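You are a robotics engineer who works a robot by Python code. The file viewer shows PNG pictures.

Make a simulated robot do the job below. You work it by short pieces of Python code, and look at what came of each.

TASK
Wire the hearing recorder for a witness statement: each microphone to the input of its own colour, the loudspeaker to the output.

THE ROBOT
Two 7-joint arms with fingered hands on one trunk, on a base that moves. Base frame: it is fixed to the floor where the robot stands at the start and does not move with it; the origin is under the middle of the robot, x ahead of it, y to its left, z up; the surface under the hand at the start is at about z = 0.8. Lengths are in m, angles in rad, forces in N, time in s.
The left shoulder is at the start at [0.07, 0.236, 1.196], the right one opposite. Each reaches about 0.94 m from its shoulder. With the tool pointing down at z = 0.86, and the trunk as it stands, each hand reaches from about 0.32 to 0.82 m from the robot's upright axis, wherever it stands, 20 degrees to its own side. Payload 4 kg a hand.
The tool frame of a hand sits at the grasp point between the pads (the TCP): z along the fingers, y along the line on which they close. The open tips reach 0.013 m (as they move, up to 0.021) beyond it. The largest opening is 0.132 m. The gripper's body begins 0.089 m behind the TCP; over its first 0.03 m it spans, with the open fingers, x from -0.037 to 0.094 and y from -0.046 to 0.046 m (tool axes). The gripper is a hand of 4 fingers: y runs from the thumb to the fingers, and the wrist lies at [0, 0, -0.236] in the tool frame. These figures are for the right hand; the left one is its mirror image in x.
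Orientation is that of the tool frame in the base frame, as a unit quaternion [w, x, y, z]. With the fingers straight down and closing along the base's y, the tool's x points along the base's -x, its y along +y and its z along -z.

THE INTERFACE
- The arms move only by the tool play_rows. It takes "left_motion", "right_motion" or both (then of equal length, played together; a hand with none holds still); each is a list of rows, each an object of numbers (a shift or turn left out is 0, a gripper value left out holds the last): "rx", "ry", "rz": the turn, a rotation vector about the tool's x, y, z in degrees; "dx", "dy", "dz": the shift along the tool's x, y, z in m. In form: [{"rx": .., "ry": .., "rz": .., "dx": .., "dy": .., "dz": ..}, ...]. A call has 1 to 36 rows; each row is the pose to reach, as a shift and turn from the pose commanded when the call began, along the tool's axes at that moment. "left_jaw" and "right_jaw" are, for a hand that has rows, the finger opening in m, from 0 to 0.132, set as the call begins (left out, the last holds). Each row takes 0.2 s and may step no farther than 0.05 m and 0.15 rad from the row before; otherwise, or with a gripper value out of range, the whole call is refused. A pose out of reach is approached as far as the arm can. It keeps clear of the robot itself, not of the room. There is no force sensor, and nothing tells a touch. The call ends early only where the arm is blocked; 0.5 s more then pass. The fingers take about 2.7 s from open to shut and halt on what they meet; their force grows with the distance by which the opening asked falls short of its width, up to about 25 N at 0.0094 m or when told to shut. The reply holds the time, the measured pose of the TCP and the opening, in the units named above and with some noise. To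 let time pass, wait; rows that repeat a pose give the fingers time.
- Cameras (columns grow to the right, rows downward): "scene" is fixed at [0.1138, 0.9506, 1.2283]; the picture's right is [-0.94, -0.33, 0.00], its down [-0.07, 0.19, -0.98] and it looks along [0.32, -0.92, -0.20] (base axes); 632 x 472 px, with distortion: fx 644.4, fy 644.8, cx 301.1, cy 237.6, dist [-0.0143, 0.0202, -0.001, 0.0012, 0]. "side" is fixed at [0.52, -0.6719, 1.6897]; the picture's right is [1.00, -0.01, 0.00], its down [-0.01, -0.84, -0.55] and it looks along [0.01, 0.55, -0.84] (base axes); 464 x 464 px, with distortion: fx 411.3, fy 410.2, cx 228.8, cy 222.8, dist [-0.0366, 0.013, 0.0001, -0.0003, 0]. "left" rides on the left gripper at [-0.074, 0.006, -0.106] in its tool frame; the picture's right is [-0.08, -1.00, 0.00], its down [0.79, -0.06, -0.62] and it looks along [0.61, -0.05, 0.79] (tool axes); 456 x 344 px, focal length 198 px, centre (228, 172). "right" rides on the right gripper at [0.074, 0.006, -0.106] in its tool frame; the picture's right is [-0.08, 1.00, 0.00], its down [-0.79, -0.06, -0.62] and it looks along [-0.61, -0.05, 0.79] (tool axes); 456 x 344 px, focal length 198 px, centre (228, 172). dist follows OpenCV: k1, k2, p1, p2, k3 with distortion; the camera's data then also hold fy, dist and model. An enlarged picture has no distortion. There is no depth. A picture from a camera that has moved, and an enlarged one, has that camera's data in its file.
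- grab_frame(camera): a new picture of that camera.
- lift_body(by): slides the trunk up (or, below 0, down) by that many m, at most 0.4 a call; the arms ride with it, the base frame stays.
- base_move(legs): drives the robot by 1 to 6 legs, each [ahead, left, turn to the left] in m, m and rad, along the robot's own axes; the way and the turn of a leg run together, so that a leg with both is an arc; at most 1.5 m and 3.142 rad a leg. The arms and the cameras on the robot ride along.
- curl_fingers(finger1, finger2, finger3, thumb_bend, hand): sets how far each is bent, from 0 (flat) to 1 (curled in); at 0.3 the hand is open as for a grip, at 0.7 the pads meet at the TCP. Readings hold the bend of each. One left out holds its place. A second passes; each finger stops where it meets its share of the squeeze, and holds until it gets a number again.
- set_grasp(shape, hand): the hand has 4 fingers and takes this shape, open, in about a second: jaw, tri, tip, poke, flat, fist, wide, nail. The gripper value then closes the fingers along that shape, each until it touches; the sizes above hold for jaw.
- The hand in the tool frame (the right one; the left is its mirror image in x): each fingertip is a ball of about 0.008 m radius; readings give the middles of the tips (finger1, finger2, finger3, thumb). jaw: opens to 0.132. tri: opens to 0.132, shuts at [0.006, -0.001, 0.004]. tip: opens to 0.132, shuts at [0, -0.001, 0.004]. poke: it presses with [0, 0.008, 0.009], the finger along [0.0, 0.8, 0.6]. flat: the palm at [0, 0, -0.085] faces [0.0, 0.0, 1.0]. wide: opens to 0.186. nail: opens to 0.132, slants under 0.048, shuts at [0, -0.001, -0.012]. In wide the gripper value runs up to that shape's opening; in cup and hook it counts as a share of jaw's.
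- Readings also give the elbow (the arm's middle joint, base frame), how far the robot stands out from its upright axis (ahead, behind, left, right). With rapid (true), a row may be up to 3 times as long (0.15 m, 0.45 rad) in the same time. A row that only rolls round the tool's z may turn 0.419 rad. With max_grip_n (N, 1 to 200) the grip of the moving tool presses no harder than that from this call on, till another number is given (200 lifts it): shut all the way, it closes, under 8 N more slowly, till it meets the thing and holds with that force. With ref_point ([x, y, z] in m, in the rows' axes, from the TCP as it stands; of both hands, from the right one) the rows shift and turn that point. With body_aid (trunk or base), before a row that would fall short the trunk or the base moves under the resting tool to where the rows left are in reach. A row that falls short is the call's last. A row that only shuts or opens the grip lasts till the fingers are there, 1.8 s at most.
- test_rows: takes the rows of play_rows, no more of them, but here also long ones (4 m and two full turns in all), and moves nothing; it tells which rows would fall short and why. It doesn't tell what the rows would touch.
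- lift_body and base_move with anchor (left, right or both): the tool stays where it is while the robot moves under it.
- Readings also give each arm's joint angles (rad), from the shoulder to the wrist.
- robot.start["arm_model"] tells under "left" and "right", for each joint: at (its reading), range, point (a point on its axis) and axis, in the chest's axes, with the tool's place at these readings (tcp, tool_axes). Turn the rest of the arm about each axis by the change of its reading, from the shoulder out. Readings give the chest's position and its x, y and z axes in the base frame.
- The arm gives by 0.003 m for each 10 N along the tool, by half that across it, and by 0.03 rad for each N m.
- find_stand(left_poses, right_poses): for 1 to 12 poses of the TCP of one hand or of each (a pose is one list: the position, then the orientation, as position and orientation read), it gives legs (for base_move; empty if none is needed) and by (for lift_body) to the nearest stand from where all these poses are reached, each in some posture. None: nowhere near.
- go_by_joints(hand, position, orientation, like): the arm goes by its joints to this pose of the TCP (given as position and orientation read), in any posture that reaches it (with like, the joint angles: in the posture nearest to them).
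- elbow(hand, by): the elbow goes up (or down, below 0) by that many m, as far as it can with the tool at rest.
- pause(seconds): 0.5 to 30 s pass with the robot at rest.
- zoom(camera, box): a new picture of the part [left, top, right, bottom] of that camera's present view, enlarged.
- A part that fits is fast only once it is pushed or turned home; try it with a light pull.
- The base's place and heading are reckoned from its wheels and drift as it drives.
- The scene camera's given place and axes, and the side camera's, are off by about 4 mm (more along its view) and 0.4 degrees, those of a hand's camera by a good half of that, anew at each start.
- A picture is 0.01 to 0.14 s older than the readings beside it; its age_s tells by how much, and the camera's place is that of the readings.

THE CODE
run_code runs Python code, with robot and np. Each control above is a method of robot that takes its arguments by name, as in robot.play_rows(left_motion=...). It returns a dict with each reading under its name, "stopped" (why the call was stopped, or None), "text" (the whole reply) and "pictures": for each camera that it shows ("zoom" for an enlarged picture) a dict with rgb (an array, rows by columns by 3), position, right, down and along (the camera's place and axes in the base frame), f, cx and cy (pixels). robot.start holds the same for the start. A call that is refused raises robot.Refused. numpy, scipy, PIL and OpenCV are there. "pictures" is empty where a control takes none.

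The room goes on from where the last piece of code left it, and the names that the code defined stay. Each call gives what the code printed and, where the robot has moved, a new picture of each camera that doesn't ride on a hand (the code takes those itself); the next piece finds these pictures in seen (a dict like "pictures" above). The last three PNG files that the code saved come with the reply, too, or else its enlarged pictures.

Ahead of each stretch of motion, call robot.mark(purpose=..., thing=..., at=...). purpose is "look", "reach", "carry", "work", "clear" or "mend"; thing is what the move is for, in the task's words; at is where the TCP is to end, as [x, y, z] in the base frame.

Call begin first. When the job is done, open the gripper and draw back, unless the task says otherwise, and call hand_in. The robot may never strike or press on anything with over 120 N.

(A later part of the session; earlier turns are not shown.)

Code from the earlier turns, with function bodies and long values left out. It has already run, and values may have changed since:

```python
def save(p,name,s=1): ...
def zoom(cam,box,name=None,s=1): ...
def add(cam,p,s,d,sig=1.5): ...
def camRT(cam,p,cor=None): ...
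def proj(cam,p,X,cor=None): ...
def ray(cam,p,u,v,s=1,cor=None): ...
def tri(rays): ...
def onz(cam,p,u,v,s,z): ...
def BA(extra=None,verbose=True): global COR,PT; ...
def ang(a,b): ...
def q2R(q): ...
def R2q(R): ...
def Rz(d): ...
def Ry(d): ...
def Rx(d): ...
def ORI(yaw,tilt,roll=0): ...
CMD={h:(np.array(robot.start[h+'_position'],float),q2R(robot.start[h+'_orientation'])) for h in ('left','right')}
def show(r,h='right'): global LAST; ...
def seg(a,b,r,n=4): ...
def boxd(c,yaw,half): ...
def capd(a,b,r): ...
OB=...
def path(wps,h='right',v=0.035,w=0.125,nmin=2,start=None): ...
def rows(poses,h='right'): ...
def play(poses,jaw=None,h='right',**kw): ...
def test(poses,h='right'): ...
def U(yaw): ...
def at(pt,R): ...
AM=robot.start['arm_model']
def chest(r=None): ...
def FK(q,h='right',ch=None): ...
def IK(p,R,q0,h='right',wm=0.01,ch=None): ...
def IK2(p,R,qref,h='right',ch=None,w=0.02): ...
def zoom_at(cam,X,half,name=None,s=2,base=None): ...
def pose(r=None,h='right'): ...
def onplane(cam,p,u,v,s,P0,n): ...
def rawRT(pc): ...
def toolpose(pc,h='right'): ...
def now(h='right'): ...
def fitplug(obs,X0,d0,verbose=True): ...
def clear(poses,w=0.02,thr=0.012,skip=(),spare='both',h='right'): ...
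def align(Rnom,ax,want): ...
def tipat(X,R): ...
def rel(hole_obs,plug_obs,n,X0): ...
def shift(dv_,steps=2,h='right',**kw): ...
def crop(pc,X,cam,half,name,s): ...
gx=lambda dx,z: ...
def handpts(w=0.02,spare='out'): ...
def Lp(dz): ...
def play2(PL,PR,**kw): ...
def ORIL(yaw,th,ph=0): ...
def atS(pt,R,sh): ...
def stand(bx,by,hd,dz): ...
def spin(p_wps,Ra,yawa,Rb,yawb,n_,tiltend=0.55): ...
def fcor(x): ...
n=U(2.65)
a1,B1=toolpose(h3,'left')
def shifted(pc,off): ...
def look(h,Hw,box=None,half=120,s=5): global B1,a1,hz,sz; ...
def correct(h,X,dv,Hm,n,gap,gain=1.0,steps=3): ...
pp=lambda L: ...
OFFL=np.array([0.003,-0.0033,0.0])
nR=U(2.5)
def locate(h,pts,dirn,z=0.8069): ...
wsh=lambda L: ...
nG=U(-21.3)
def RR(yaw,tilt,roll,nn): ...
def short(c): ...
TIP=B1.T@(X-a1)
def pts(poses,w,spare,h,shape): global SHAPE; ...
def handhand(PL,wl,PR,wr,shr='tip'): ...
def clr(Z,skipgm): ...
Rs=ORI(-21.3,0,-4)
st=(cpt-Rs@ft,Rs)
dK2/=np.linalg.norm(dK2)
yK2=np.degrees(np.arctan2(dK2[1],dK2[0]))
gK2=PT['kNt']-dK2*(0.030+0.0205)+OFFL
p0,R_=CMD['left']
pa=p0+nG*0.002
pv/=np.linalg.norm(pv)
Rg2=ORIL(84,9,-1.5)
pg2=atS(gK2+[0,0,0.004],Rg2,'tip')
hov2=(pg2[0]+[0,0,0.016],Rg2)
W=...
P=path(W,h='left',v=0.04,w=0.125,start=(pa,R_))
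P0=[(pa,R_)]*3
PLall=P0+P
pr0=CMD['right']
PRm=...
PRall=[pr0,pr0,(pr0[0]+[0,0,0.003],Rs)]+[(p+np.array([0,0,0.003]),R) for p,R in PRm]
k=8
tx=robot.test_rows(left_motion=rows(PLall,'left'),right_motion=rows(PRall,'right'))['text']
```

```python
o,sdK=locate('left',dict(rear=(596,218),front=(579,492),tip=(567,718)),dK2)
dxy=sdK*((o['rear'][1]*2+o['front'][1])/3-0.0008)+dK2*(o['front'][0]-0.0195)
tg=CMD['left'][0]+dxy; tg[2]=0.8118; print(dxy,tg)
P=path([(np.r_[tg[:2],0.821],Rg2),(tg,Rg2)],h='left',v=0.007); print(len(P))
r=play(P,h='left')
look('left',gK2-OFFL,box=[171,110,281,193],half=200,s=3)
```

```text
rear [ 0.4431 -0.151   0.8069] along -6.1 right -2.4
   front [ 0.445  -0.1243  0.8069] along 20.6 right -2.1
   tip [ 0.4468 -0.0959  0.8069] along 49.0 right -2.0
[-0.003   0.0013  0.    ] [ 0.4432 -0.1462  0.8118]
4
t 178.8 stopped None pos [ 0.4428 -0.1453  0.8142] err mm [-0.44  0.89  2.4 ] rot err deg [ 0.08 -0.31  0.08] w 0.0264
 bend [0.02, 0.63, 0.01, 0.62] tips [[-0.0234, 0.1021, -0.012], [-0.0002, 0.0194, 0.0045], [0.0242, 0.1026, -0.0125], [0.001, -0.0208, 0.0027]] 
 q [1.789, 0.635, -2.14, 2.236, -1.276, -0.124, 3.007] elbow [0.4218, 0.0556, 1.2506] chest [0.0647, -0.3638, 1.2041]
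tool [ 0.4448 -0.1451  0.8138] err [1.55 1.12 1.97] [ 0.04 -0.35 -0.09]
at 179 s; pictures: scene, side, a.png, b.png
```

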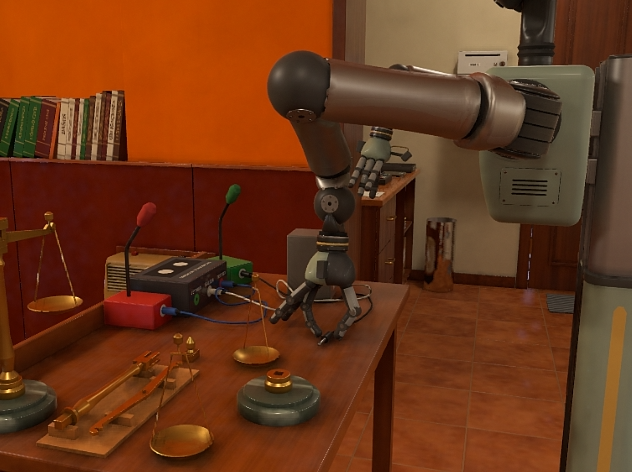

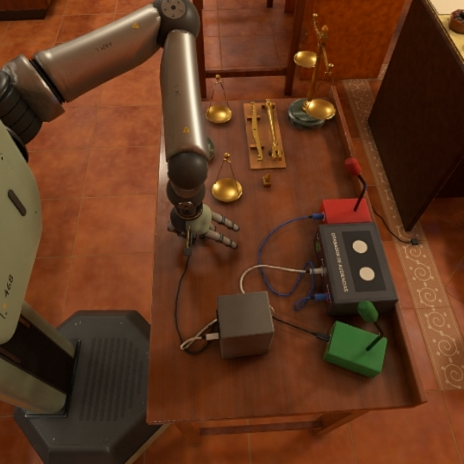

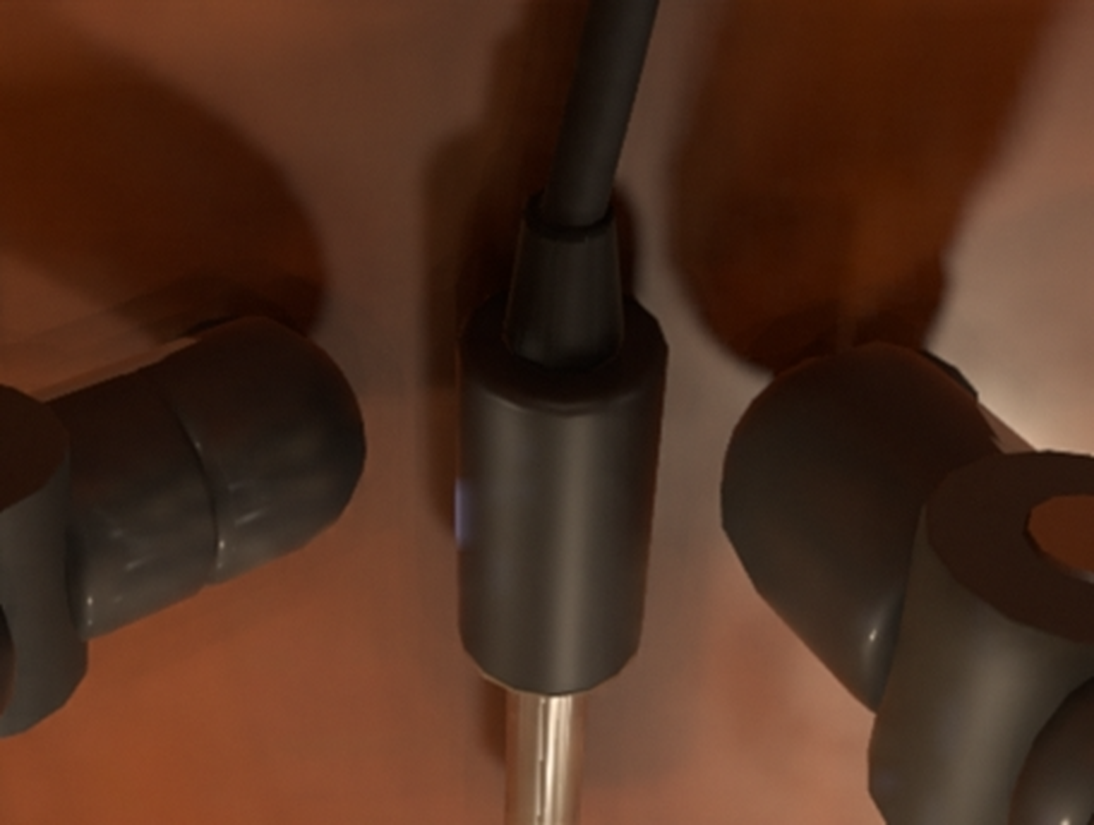

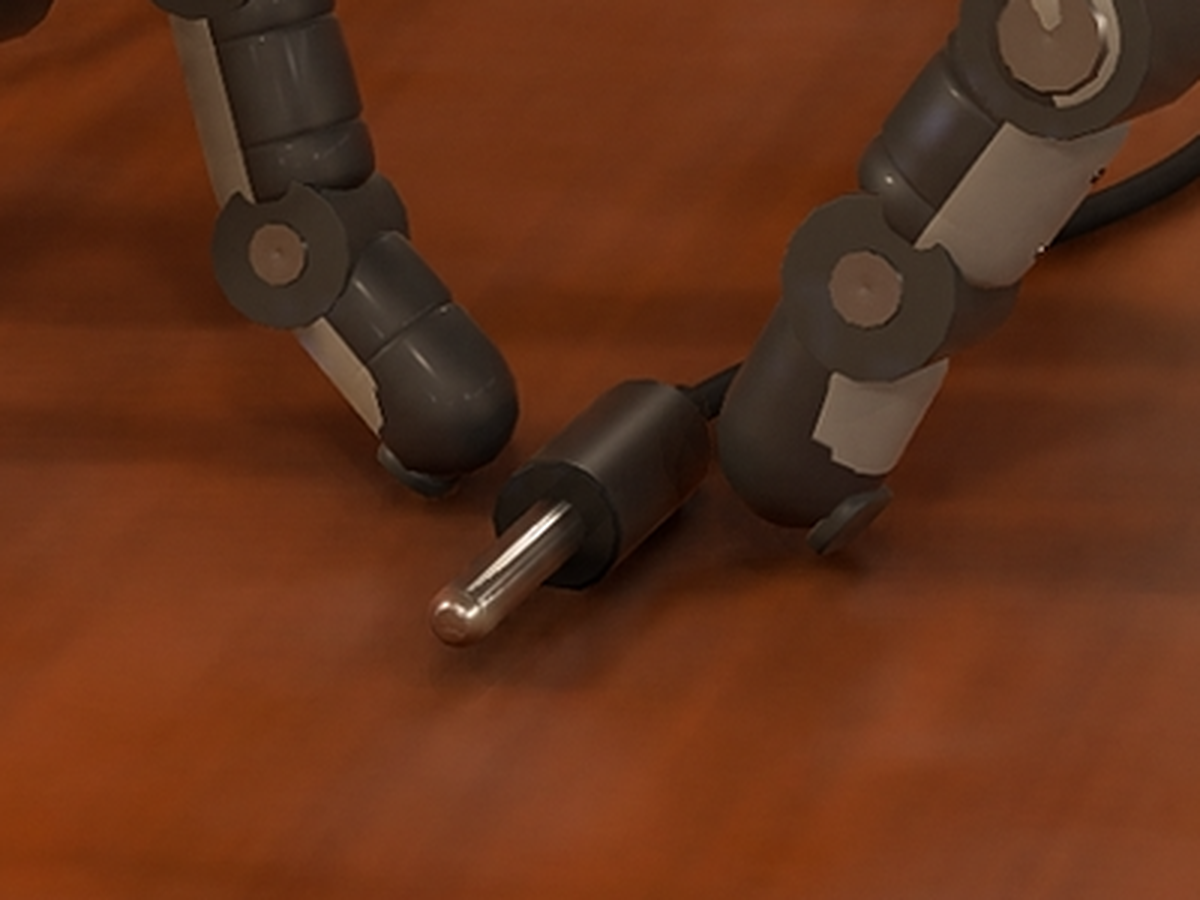

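```python
tg=tg+np.array([-0.0005,0,-0.0006])
r=play([(tg,Rg2)]*4,jaw=0.0,h='left',max_grip_n=18)
w0=r['left_width']
if w0>0.005:
    robot.mark(purpose='carry',thing="black lead's other plug to the recorder's green input",at=[0.683,-0.187,0.838])
    P1=path([(tg+[0.001,0,0.012],Rg2),(tg+[0.008,-0.004,0.036],ORIL(81,9,-1.5))],h='left',v=0.012)
    r=play(P1,h='left')
look('left',gK2-OFFL+[0.008,0,0.032],half=160,s=3.75)
```

```text
t 180.1 stopped None pos [ 0.4415 -0.1446  0.8151] err mm [-1.24  1.59  3.9 ] rot err deg [-0.06  0.05 -0.14] w 0.0104
 bend [0.02, 0.67, 0.02, 0.67] tips [[-0.0234, 0.1021, -0.012], [-0.0004, 0.0122, 0.006], [0.0242, 0.1026, -0.0125], [-0.0004, -0.0131, 0.0024]] 
 q [1.789, 0.637, -2.14, 2.238, -1.276, -0.119, 3.004] elbow [0.4218, 0.0556, 1.2506] chest [0.065, -0.3636, 1.2034]
t 181.7 stopped None pos [ 0.4499 -0.1493  0.8477] err mm [-0.84  0.89  0.5 ] rot err deg [ 0.17  0.18 -0.06] w 0.0114
 bend [0.26, 0.69, 0.26, 0.67] tips [[-0.0227, 0.0777, 0.0034], [0.0005, 0.0102, 0.0039], [0.0228, 0.0784, 0.0029], [0.0001, -0.0129, 0.0027]] 
 q [1.857, 0.641, -2.091, 2.26, -1.321, -0.037, 2.971] elbow [0.4186, 0.0581, 1.2731] chest [0.0649, -0.365, 1.2046]
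tool [ 0.4494 -0.1488  0.8483] err [-1.33  1.35  1.14] [0.1  0.15 0.03]
at 182 s; pictures: scene, side, a.png, b.png
```

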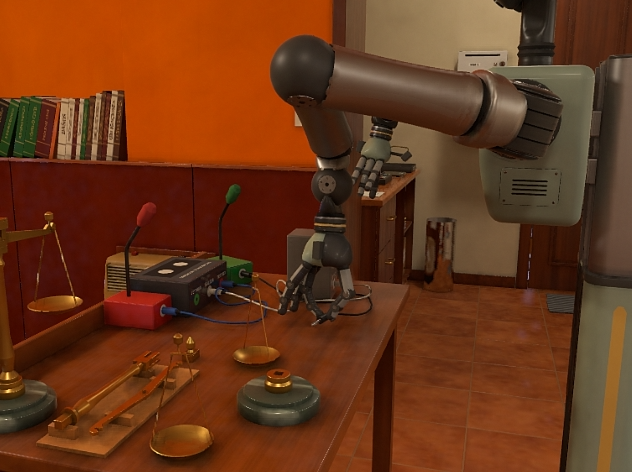

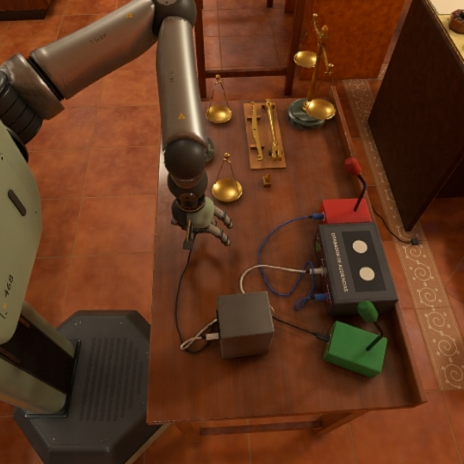

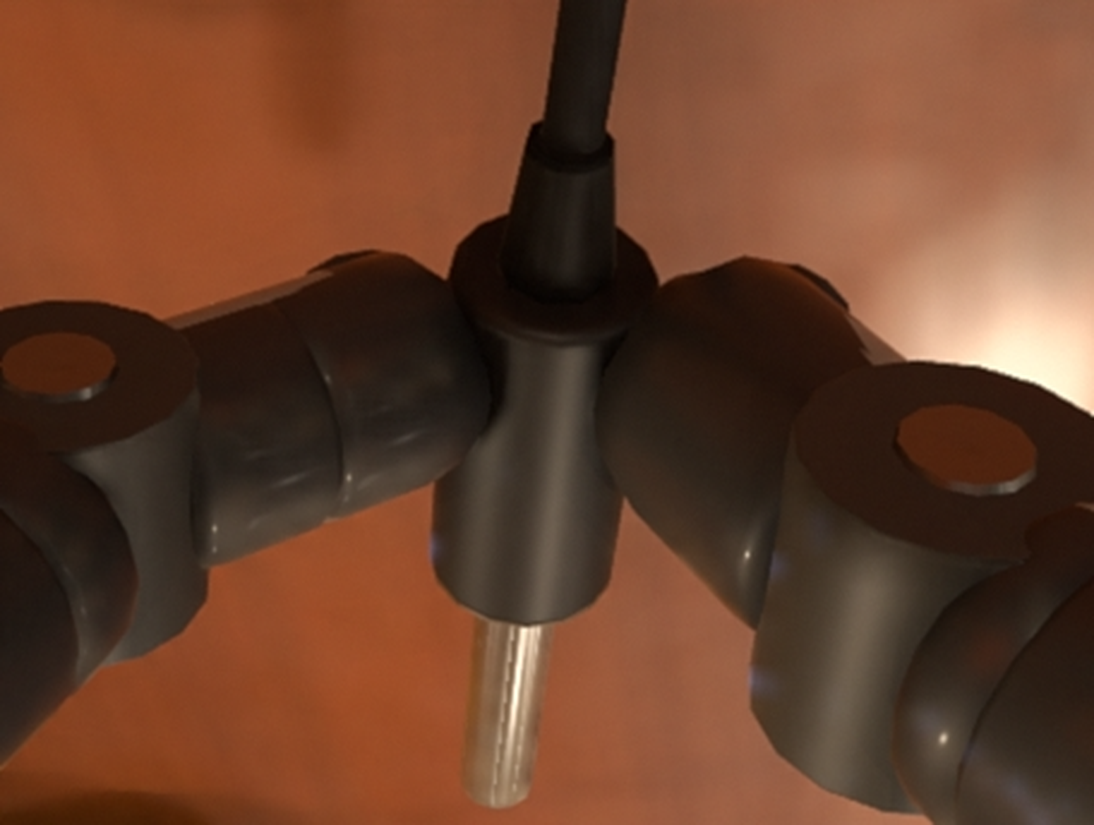

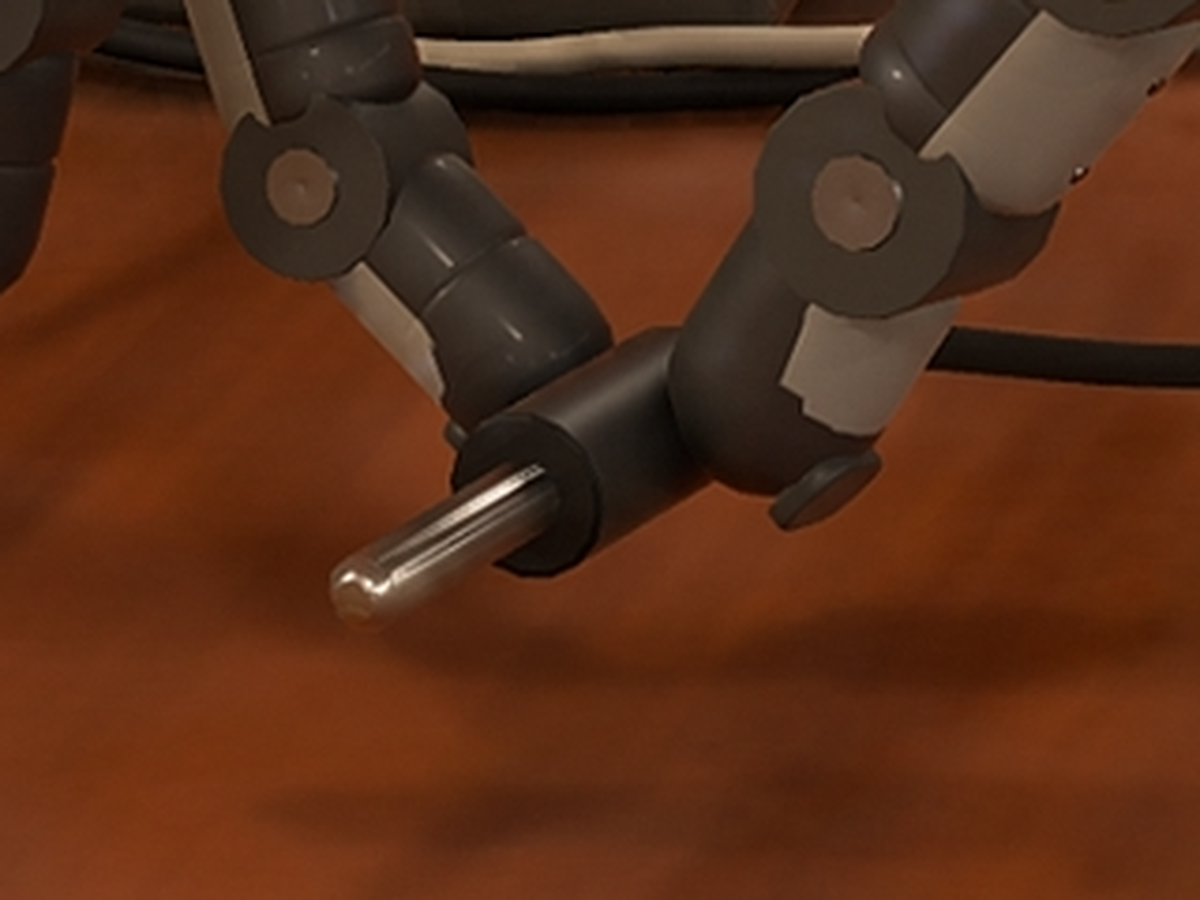

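```python
szo=shifted(sz,OFFL)
X,dv=fitplug([('left',hz,2.4,0.0594,553,277,3),('left',hz,2.4,0.030,522,560,5),('left',hz,2.4,0.001,496,782,4),('scene',szo,3.75,0.0,358,600,8),('scene',szo,3.75,0.030,527,495,8)],a1+B1@TIP,dK2)
TIP=B1.T@(X-a1); AX=B1.T@dv; print('TIP',TIP,'AX',AX)
TIP=TIP+np.array([0.0025,0,0.003]); AX=AX+np.array([0.003,0,-0.015]); AX/=np.linalg.norm(AX)
Hh=PT['rG']+OFFL
Ri=align(ORIL(2.65,10,48),AX,n); pre=tipat(Hh-n*0.009,Ri); home=tipat(Hh+n*0.03,Ri)
WL=[(np.array([0.50,-0.165,0.875]),ORIL(64,9,4)),(np.array([0.585,-0.185,0.885]),ORIL(34,10,20)),(np.array([0.65,-0.187,0.87]),ORIL(10,10,40)),(pre[0]+[-0.008,0.001,0.010],Ri),pre]
PL=path(WL,h='left',v=0.025,w=0.10)
print(len(PL),short(clear(wsh(PL),w=0.006,thr=0.025,h='left',spare='in')),'home',short(clear(wsh([home]),w=0.006,thr=0.015,h='left',spare='in')))
tx=robot.test_rows(left_motion=rows(PL+[home],'left'))['text']; print(tx[:60]); assert tx.startswith('every')
k=int(np.argmax([p[0]>0.625 for p,_ in PL]))+1; print(k,PL[k-1][0])
r=play(PL[:k],h='left')
hz=zoom('left',[171,118,281,201],'a.png',2.4)
sw=zoom('scene',[200,220,400,370],'b.png',1.8); dz=zoom_at('side',np.array([0.55,-0.32,0.82]),90,'c.png',2.2)
```

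```text
tip [ 0.4589 -0.0985  0.8403] yaw,pitch [80.23 -2.46] res [ 0.1 -0.6 -0.5  1.7 -0.2 -0.   0.4  1.4  0.7 -0.7]
TIP [0.0493 0.0018 0.016 ] AX [0.9798 0.0153 0.1996]
18 {'th-table': 15.8} home {'f2-rec': 14.6, 'th-rec': 14.0, 'th-bplug2': 13.8, 'f3-rec': 12.5}
every row is in reach
left fingertips at the last pose, as n
13 [ 0.6252 -0.1864  0.8792]
t 184.8 stopped None pos [ 0.6243 -0.184   0.8808] err mm [-0.91  2.39  1.64] rot err deg [ 0.25  0.14 -0.14] w 0.0
 bend [0.15, 0.71, 0.15, 0.7] tips [[-0.0236, 0.088, -0.0007], [-0.0002, 0.0049, 0.0044], [0.0227, 0.088, -0.0012], [-0.0001, -0.0057, 0.003]] 
 q [1.791, 1.002, -2.063, 1.981, -0.672, -0.031, 1.311] elbow [0.3394, 0.151, 1.2376] chest [0.0648, -0.3641, 1.2061]
at 185 s; pictures: scene, side, a.png, b.png, c.png
```

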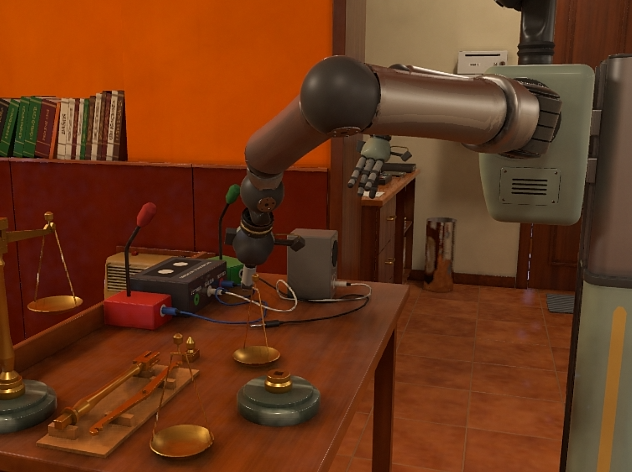

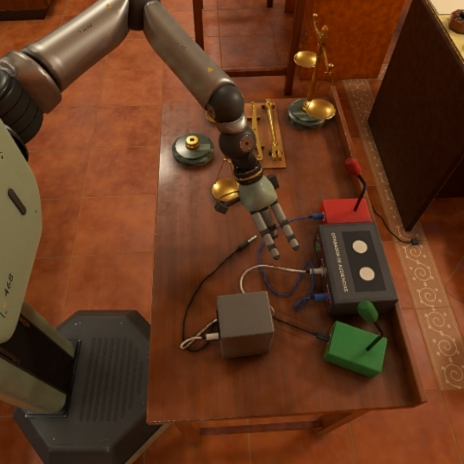

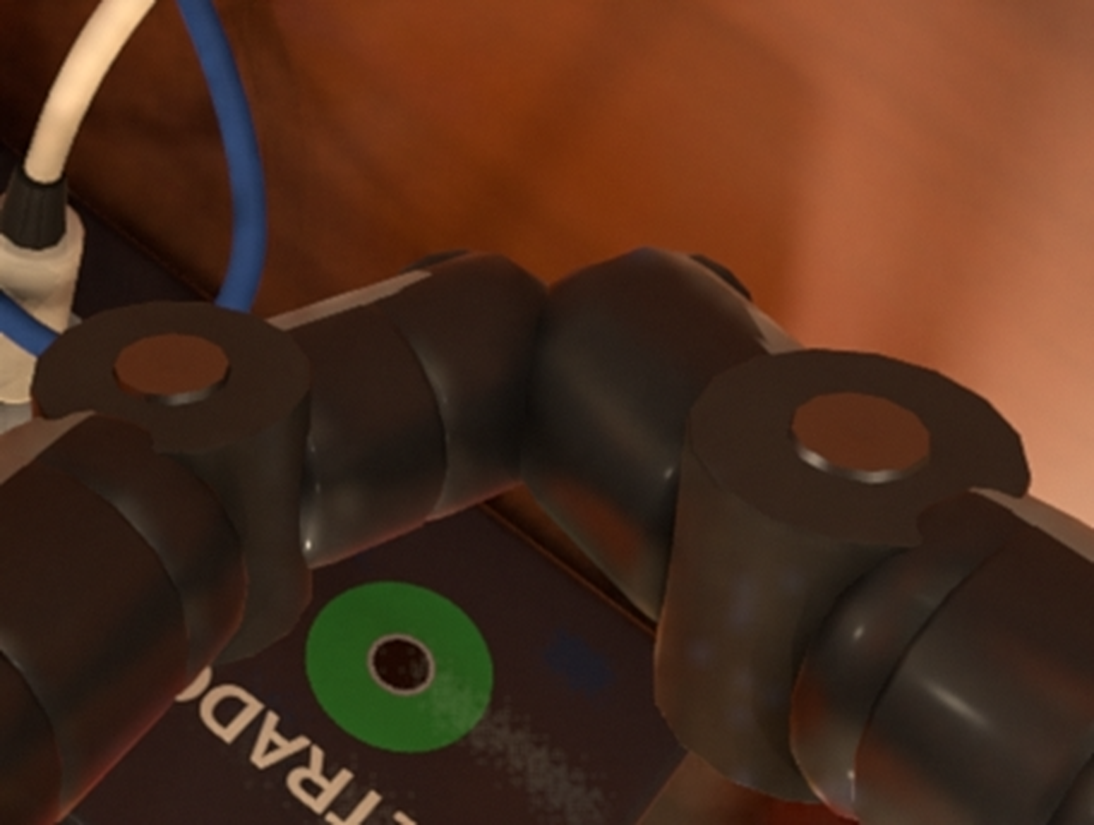

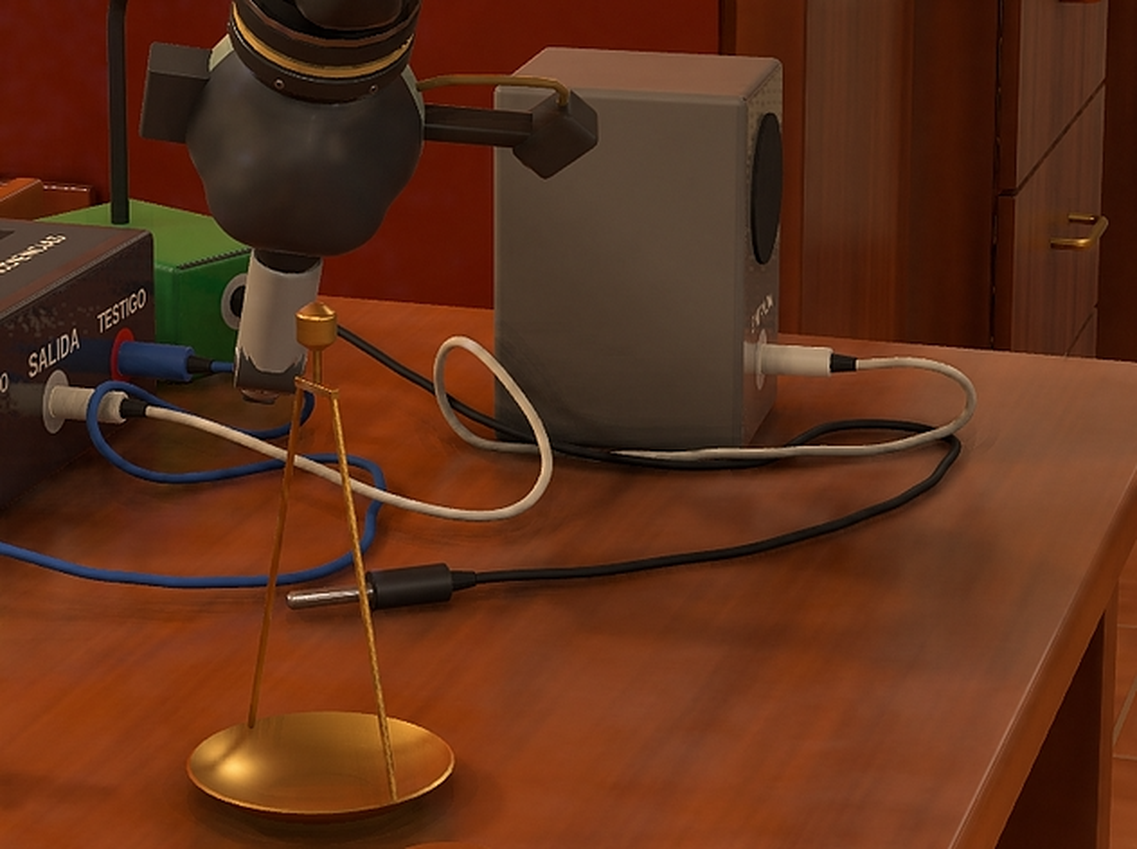

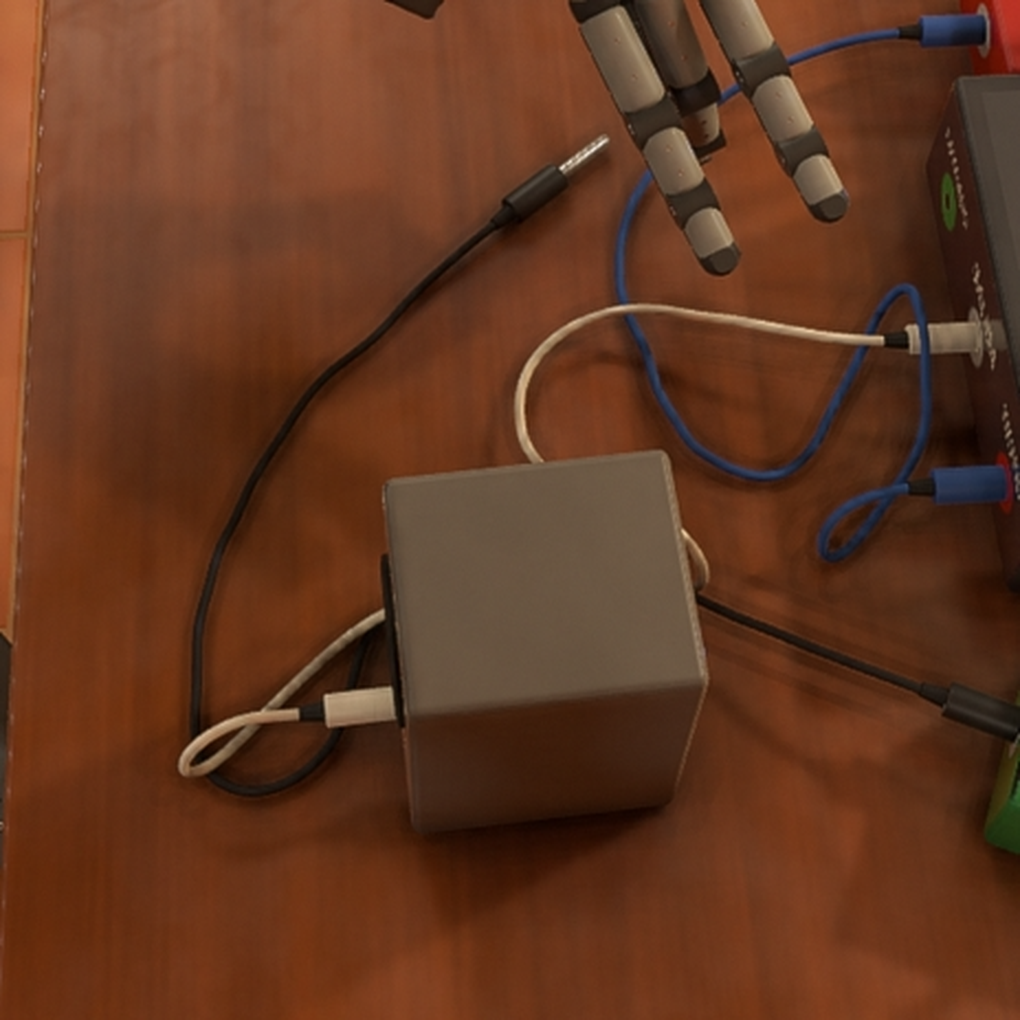

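```python
Xl=np.array([0.455,-0.395,0.81])
dU=zoom_at('side',Xl,39,'a.png',2.4)
sU=crop(zoom_at('scene',Xl,53),Xl,'scene',200,'b.png',3)
pr=robot.grab_frame(camera='right')['pictures']['right']; save(pr,'c.png',2.4)
```

```text
at 185 s; pictures: a.png, b.png, c.png
```

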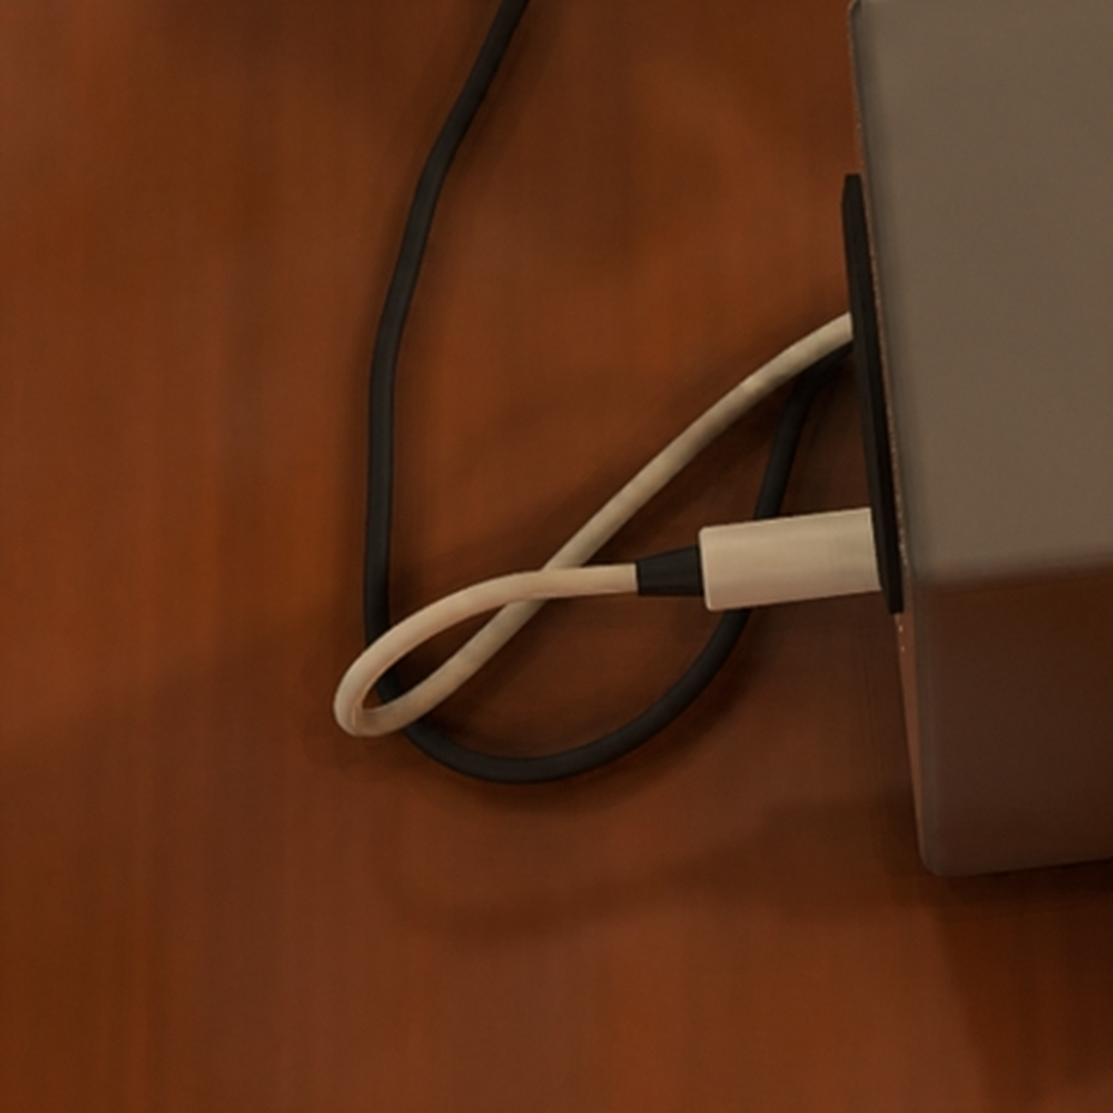

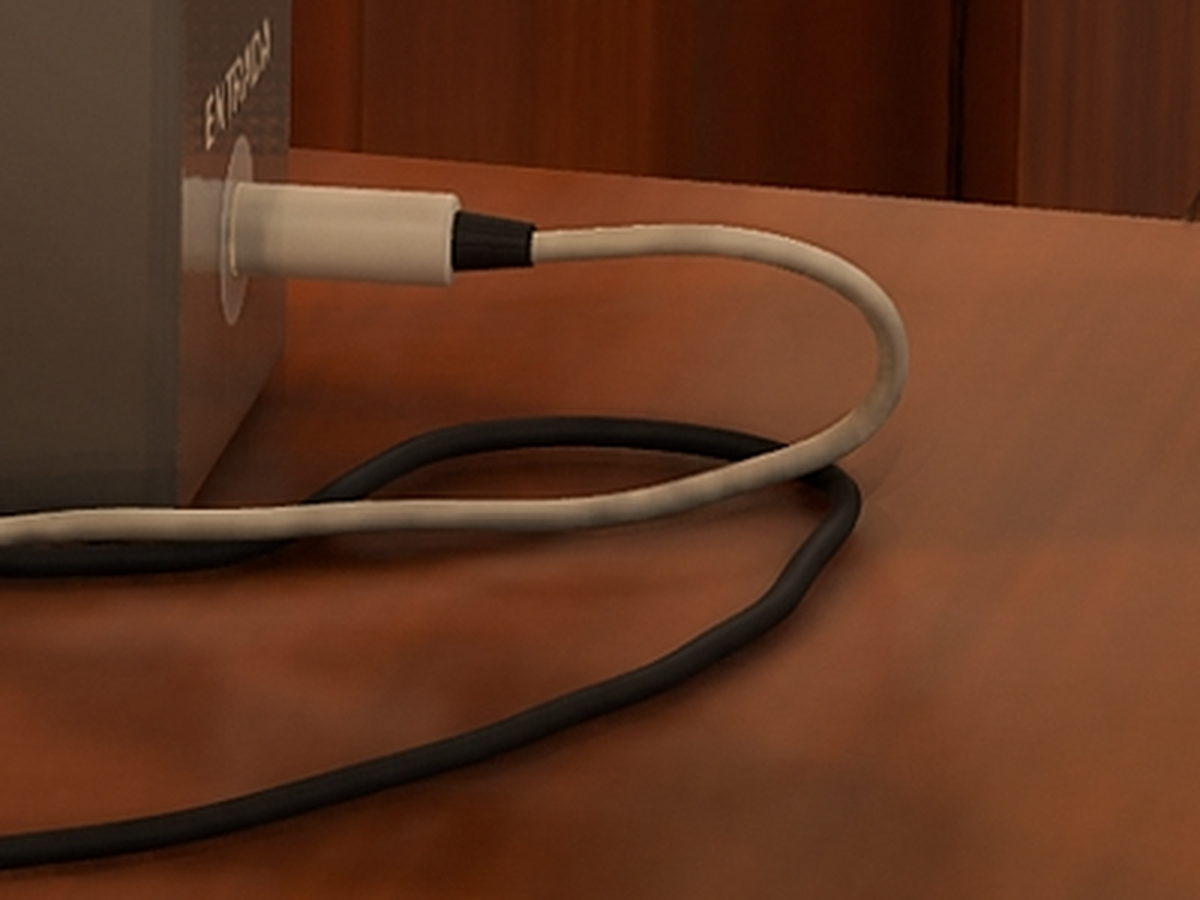

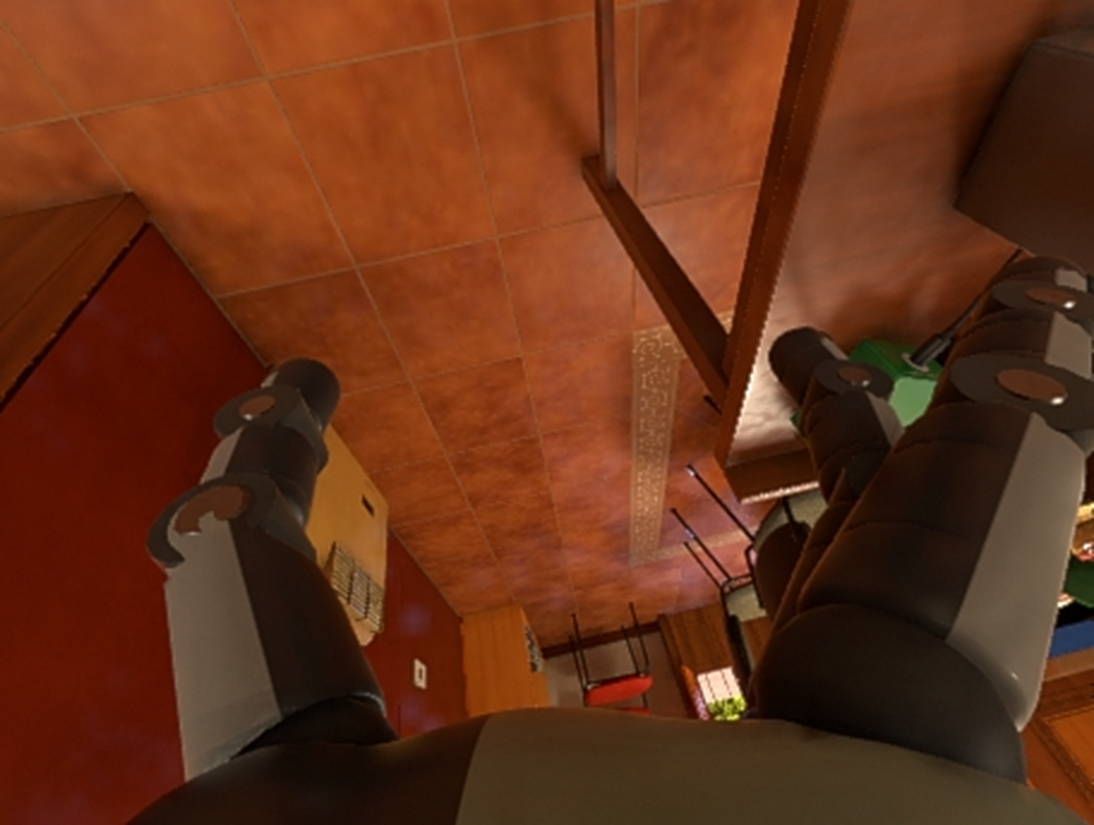

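```python
Xp=np.array([0.575,-0.18,0.807])
dP=zoom_at('side',Xp+[0.02,-0.03,0],50,'a.png',2.4)
sP=crop(zoom_at('scene',Xp,53),Xp,'scene',200,'b.png',3)
```

```text
at 185 s; pictures: a.png, b.png
```

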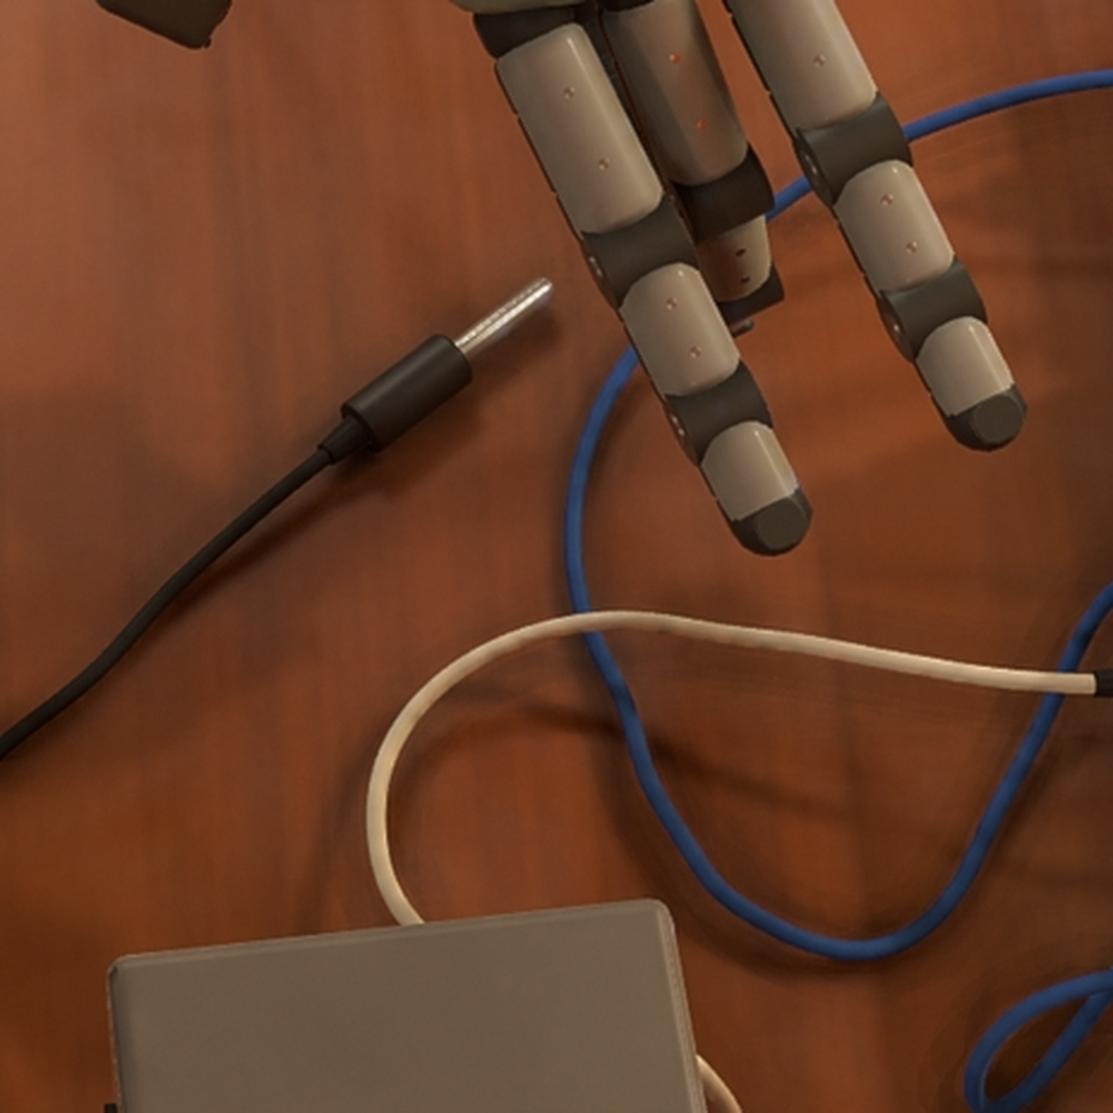

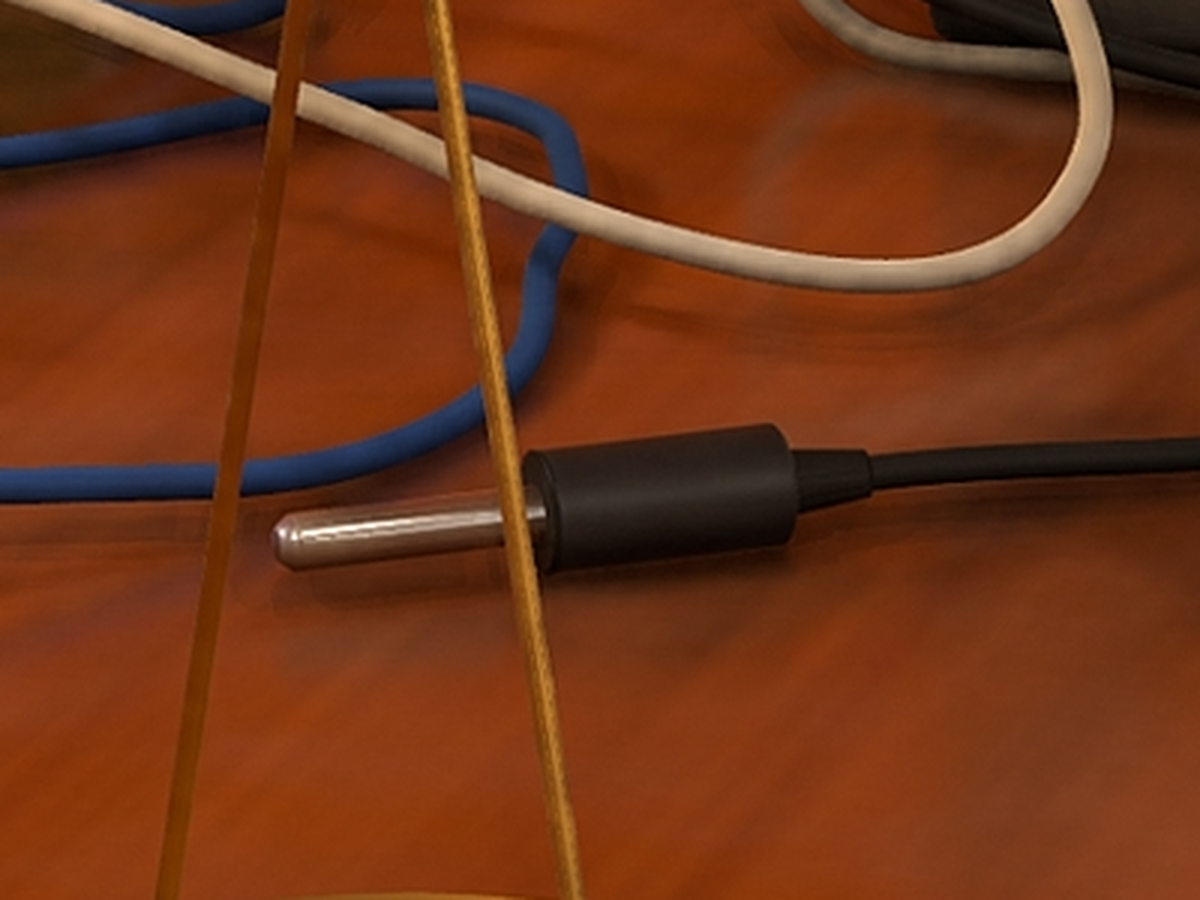

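```python
X,dv=fitplug([('side',dP,2.4,0.0,549,284,2),('side',dP,2.4,0.030,456,352,3),('side',dP,2.4,0.0594,361,427,3),('side',dP,2.4,0.0698,325,453,3),('scene',sP,3,0.0,276,543,3),('scene',sP,3,0.030,539,513,3),('scene',sP,3,0.0594,783,484,4),('scene',sP,3,0.0698,869,473,3)],np.array([0.6,-0.16,0.807]),U(35))
kT=X.copy(); dF=dv.copy(); dF[2]=0; dF/=np.linalg.norm(dF); yF=np.degrees(np.arctan2(dF[1],dF[0]))
def match(pts_side,poly):
    poly=np.array(poly,float); t=np.linspace(0,1,30)[:,None]; dense=np.concatenate([a_*(1-t)+b_*t for a_,b_ in zip(poly,poly[1:])]); out=[]
    for u,v in pts_side:
        zs=np.arange(0.801,0.85,0.0005); Y=np.array([onz('side',dP,u,v,2.4,z) for z in zs]); uv=proj('scene',sP,Y)*3
        e=np.linalg.norm(uv[:,None]-dense[None],axis=-1).min(1); out.append(Y[e.argmin()]); print(Y[e.argmin()].round(4),e.min().round(1))
    return np.array(out)
Wc=match([(376,810),(410,720),(500,645),(600,620),(750,637),(900,663),(1000,678)],[(0,-5),(150,50),(300,103),(450,168),(600,228),(750,262),(880,276),(980,258),(1060,205),(1095,120),(1075,0)])
Bc=match([(625,370),(580,470),(575,570),(610,680),(660,810)],[(0,485),(230,480),(400,445),(500,390),(540,310),(545,255),(570,190),(555,125),(480,97),(360,92)])
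OB['wcord']=lambda Z: np.min([capd(a_,b_,0.002)(Z) for a_,b_ in zip(Wc,Wc[1:])],axis=0)
OB['bcord']=lambda Z: np.min([capd(a_,b_,0.002)(Z) for a_,b_ in zip(Bc,Bc[1:])],axis=0)
gF=kT-dF*(0.030+0.018); gF[2]=0.8069
for tilt in (8,12,16):
    Rg3=ORIL(yF,tilt,-1.0); print(tilt,short(clear([atS(gF+[0,0,0.004],Rg3,'tip')],w=0.024,thr=0.012,h='left',spare='out')),short(clear([atS(gF+[0,0,0.004],Rg3,'tip')],w=0.008,thr=0.012,h='left',spare='in')))
```

```text
tip [ 0.5976 -0.1405  0.8065] yaw,pitch [40.94  0.21] res [ 0.7 -2.3 -0.9  1.2 -1.7  1.6 -1.3  2.  -1.9  0.7 -2.  -0.   0.8 -0.5  1.8 -0.7]
[ 0.5548 -0.2721  0.8095] 1.1
[ 0.5626 -0.2506  0.808 ] 0.6
[ 0.5822 -0.235   0.812 ] 2.6
[ 0.6035 -0.2318  0.817 ] 2.2
[ 0.6345 -0.2388  0.8225] 3.1
[ 0.6651 -0.2471  0.8265] 1.7
[ 0.6853 -0.252   0.829 ] 32.2
[ 0.6134 -0.1631  0.8045] 1.3
[ 0.6023 -0.1871  0.802 ] 2.0
[ 0.6001 -0.2117  0.8015] 0.7
[ 0.6052 -0.2445  0.814 ] 0.1
[ 0.6149 -0.2708  0.8055] 6.2
8 {'f2-table': 0.1, 'th-table': 2.1, 'f1-bcord': 4.6, 'f3-wcord': -2.5} {'f2-table': 0.3, 'th-table': 1.9, 'f1-table': -0.3, 'f1-wcord': 5.3, 'f1-bcord': 0.8, 'f3-table': 6.2, 'f3-wcord': 9.9}
12 {'f2-table': 0.2, 'th-table': 2.1, 'f1-bcord': 3.3, 'f3-wcord': -2.2} {'f2-table': 0.4, 'th-table': 1.9, 'f1-table': -1.9, 'f1-wcord': 5.2, 'f1-bcord': 1.6, 'f3-table': 7.8, 'f3-wcord': 9.4}
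16 {'f2-table': 0.4, 'th-table': 2.1, 'f1-table': 10.5, 'f1-bcord': 2.0, 'f3-wcord': -1.5} {'f2-table': 0.5, 'th-table': 1.9, 'f1-table': -3.6, 'f1-wcord': 5.2, 'f1-bcord': 2.4, 'f3-table': 9.4, 'f3-wcord': 9.0}
at 185 s; pictures: none, as the robot has not moved
```

```python
gF=gF+OFFL
Rg3=ORIL(yF,11,-1.5); pg3=atS(gF+[0,0,0.004],Rg3,'tip'); hov3=(pg3[0]+[0,0,0.016],Rg3)
P=path([(hov3[0]+[0.015,0,0.03],ORIL(36,11,6)),hov3],h='left',v=0.03,w=0.12)
print(len(P),short(clear(wsh(P),w=0.025,thr=0.015,h='left')))
robot.mark(purpose='mend',thing='dropped plug of the black lead',at=[float(x) for x in pg3[0]])
r=play(P,jaw=0.025,h='left')
look('left',gF-OFFL,box=[171,110,281,193],half=200,s=3)
```

```text
7 {'f1-table': 13.8, 'f1-wcord': 7.1, 'f1-bcord': 2.0, 'f3-wcord': 11.2}
t 186.8 stopped None pos [ 0.5632 -0.1749  0.8312] err mm [-0.98  1.3   0.39] rot err deg [-0.03 -0.1  -0.22] w 0.0242
 bend [0.0, 0.63, 0.0, 0.63] tips [[-0.0231, 0.1023, -0.0113], [-0.0005, 0.0195, 0.0053], [0.0235, 0.1029, -0.0122], [0.0004, -0.0225, 0.0042]] 
 q [1.82, 0.511, -2.119, 1.936, -1.218, -0.098, 2.091] elbow [0.442, 0.0193, 1.2654] chest [0.0645, -0.3646, 1.206]
tool [ 0.564  -0.1747  0.8316] err [-0.17  1.51  0.78] [-0.01 -0.01 -0.14]
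at 187 s; pictures: scene, side, a.png, b.png
```

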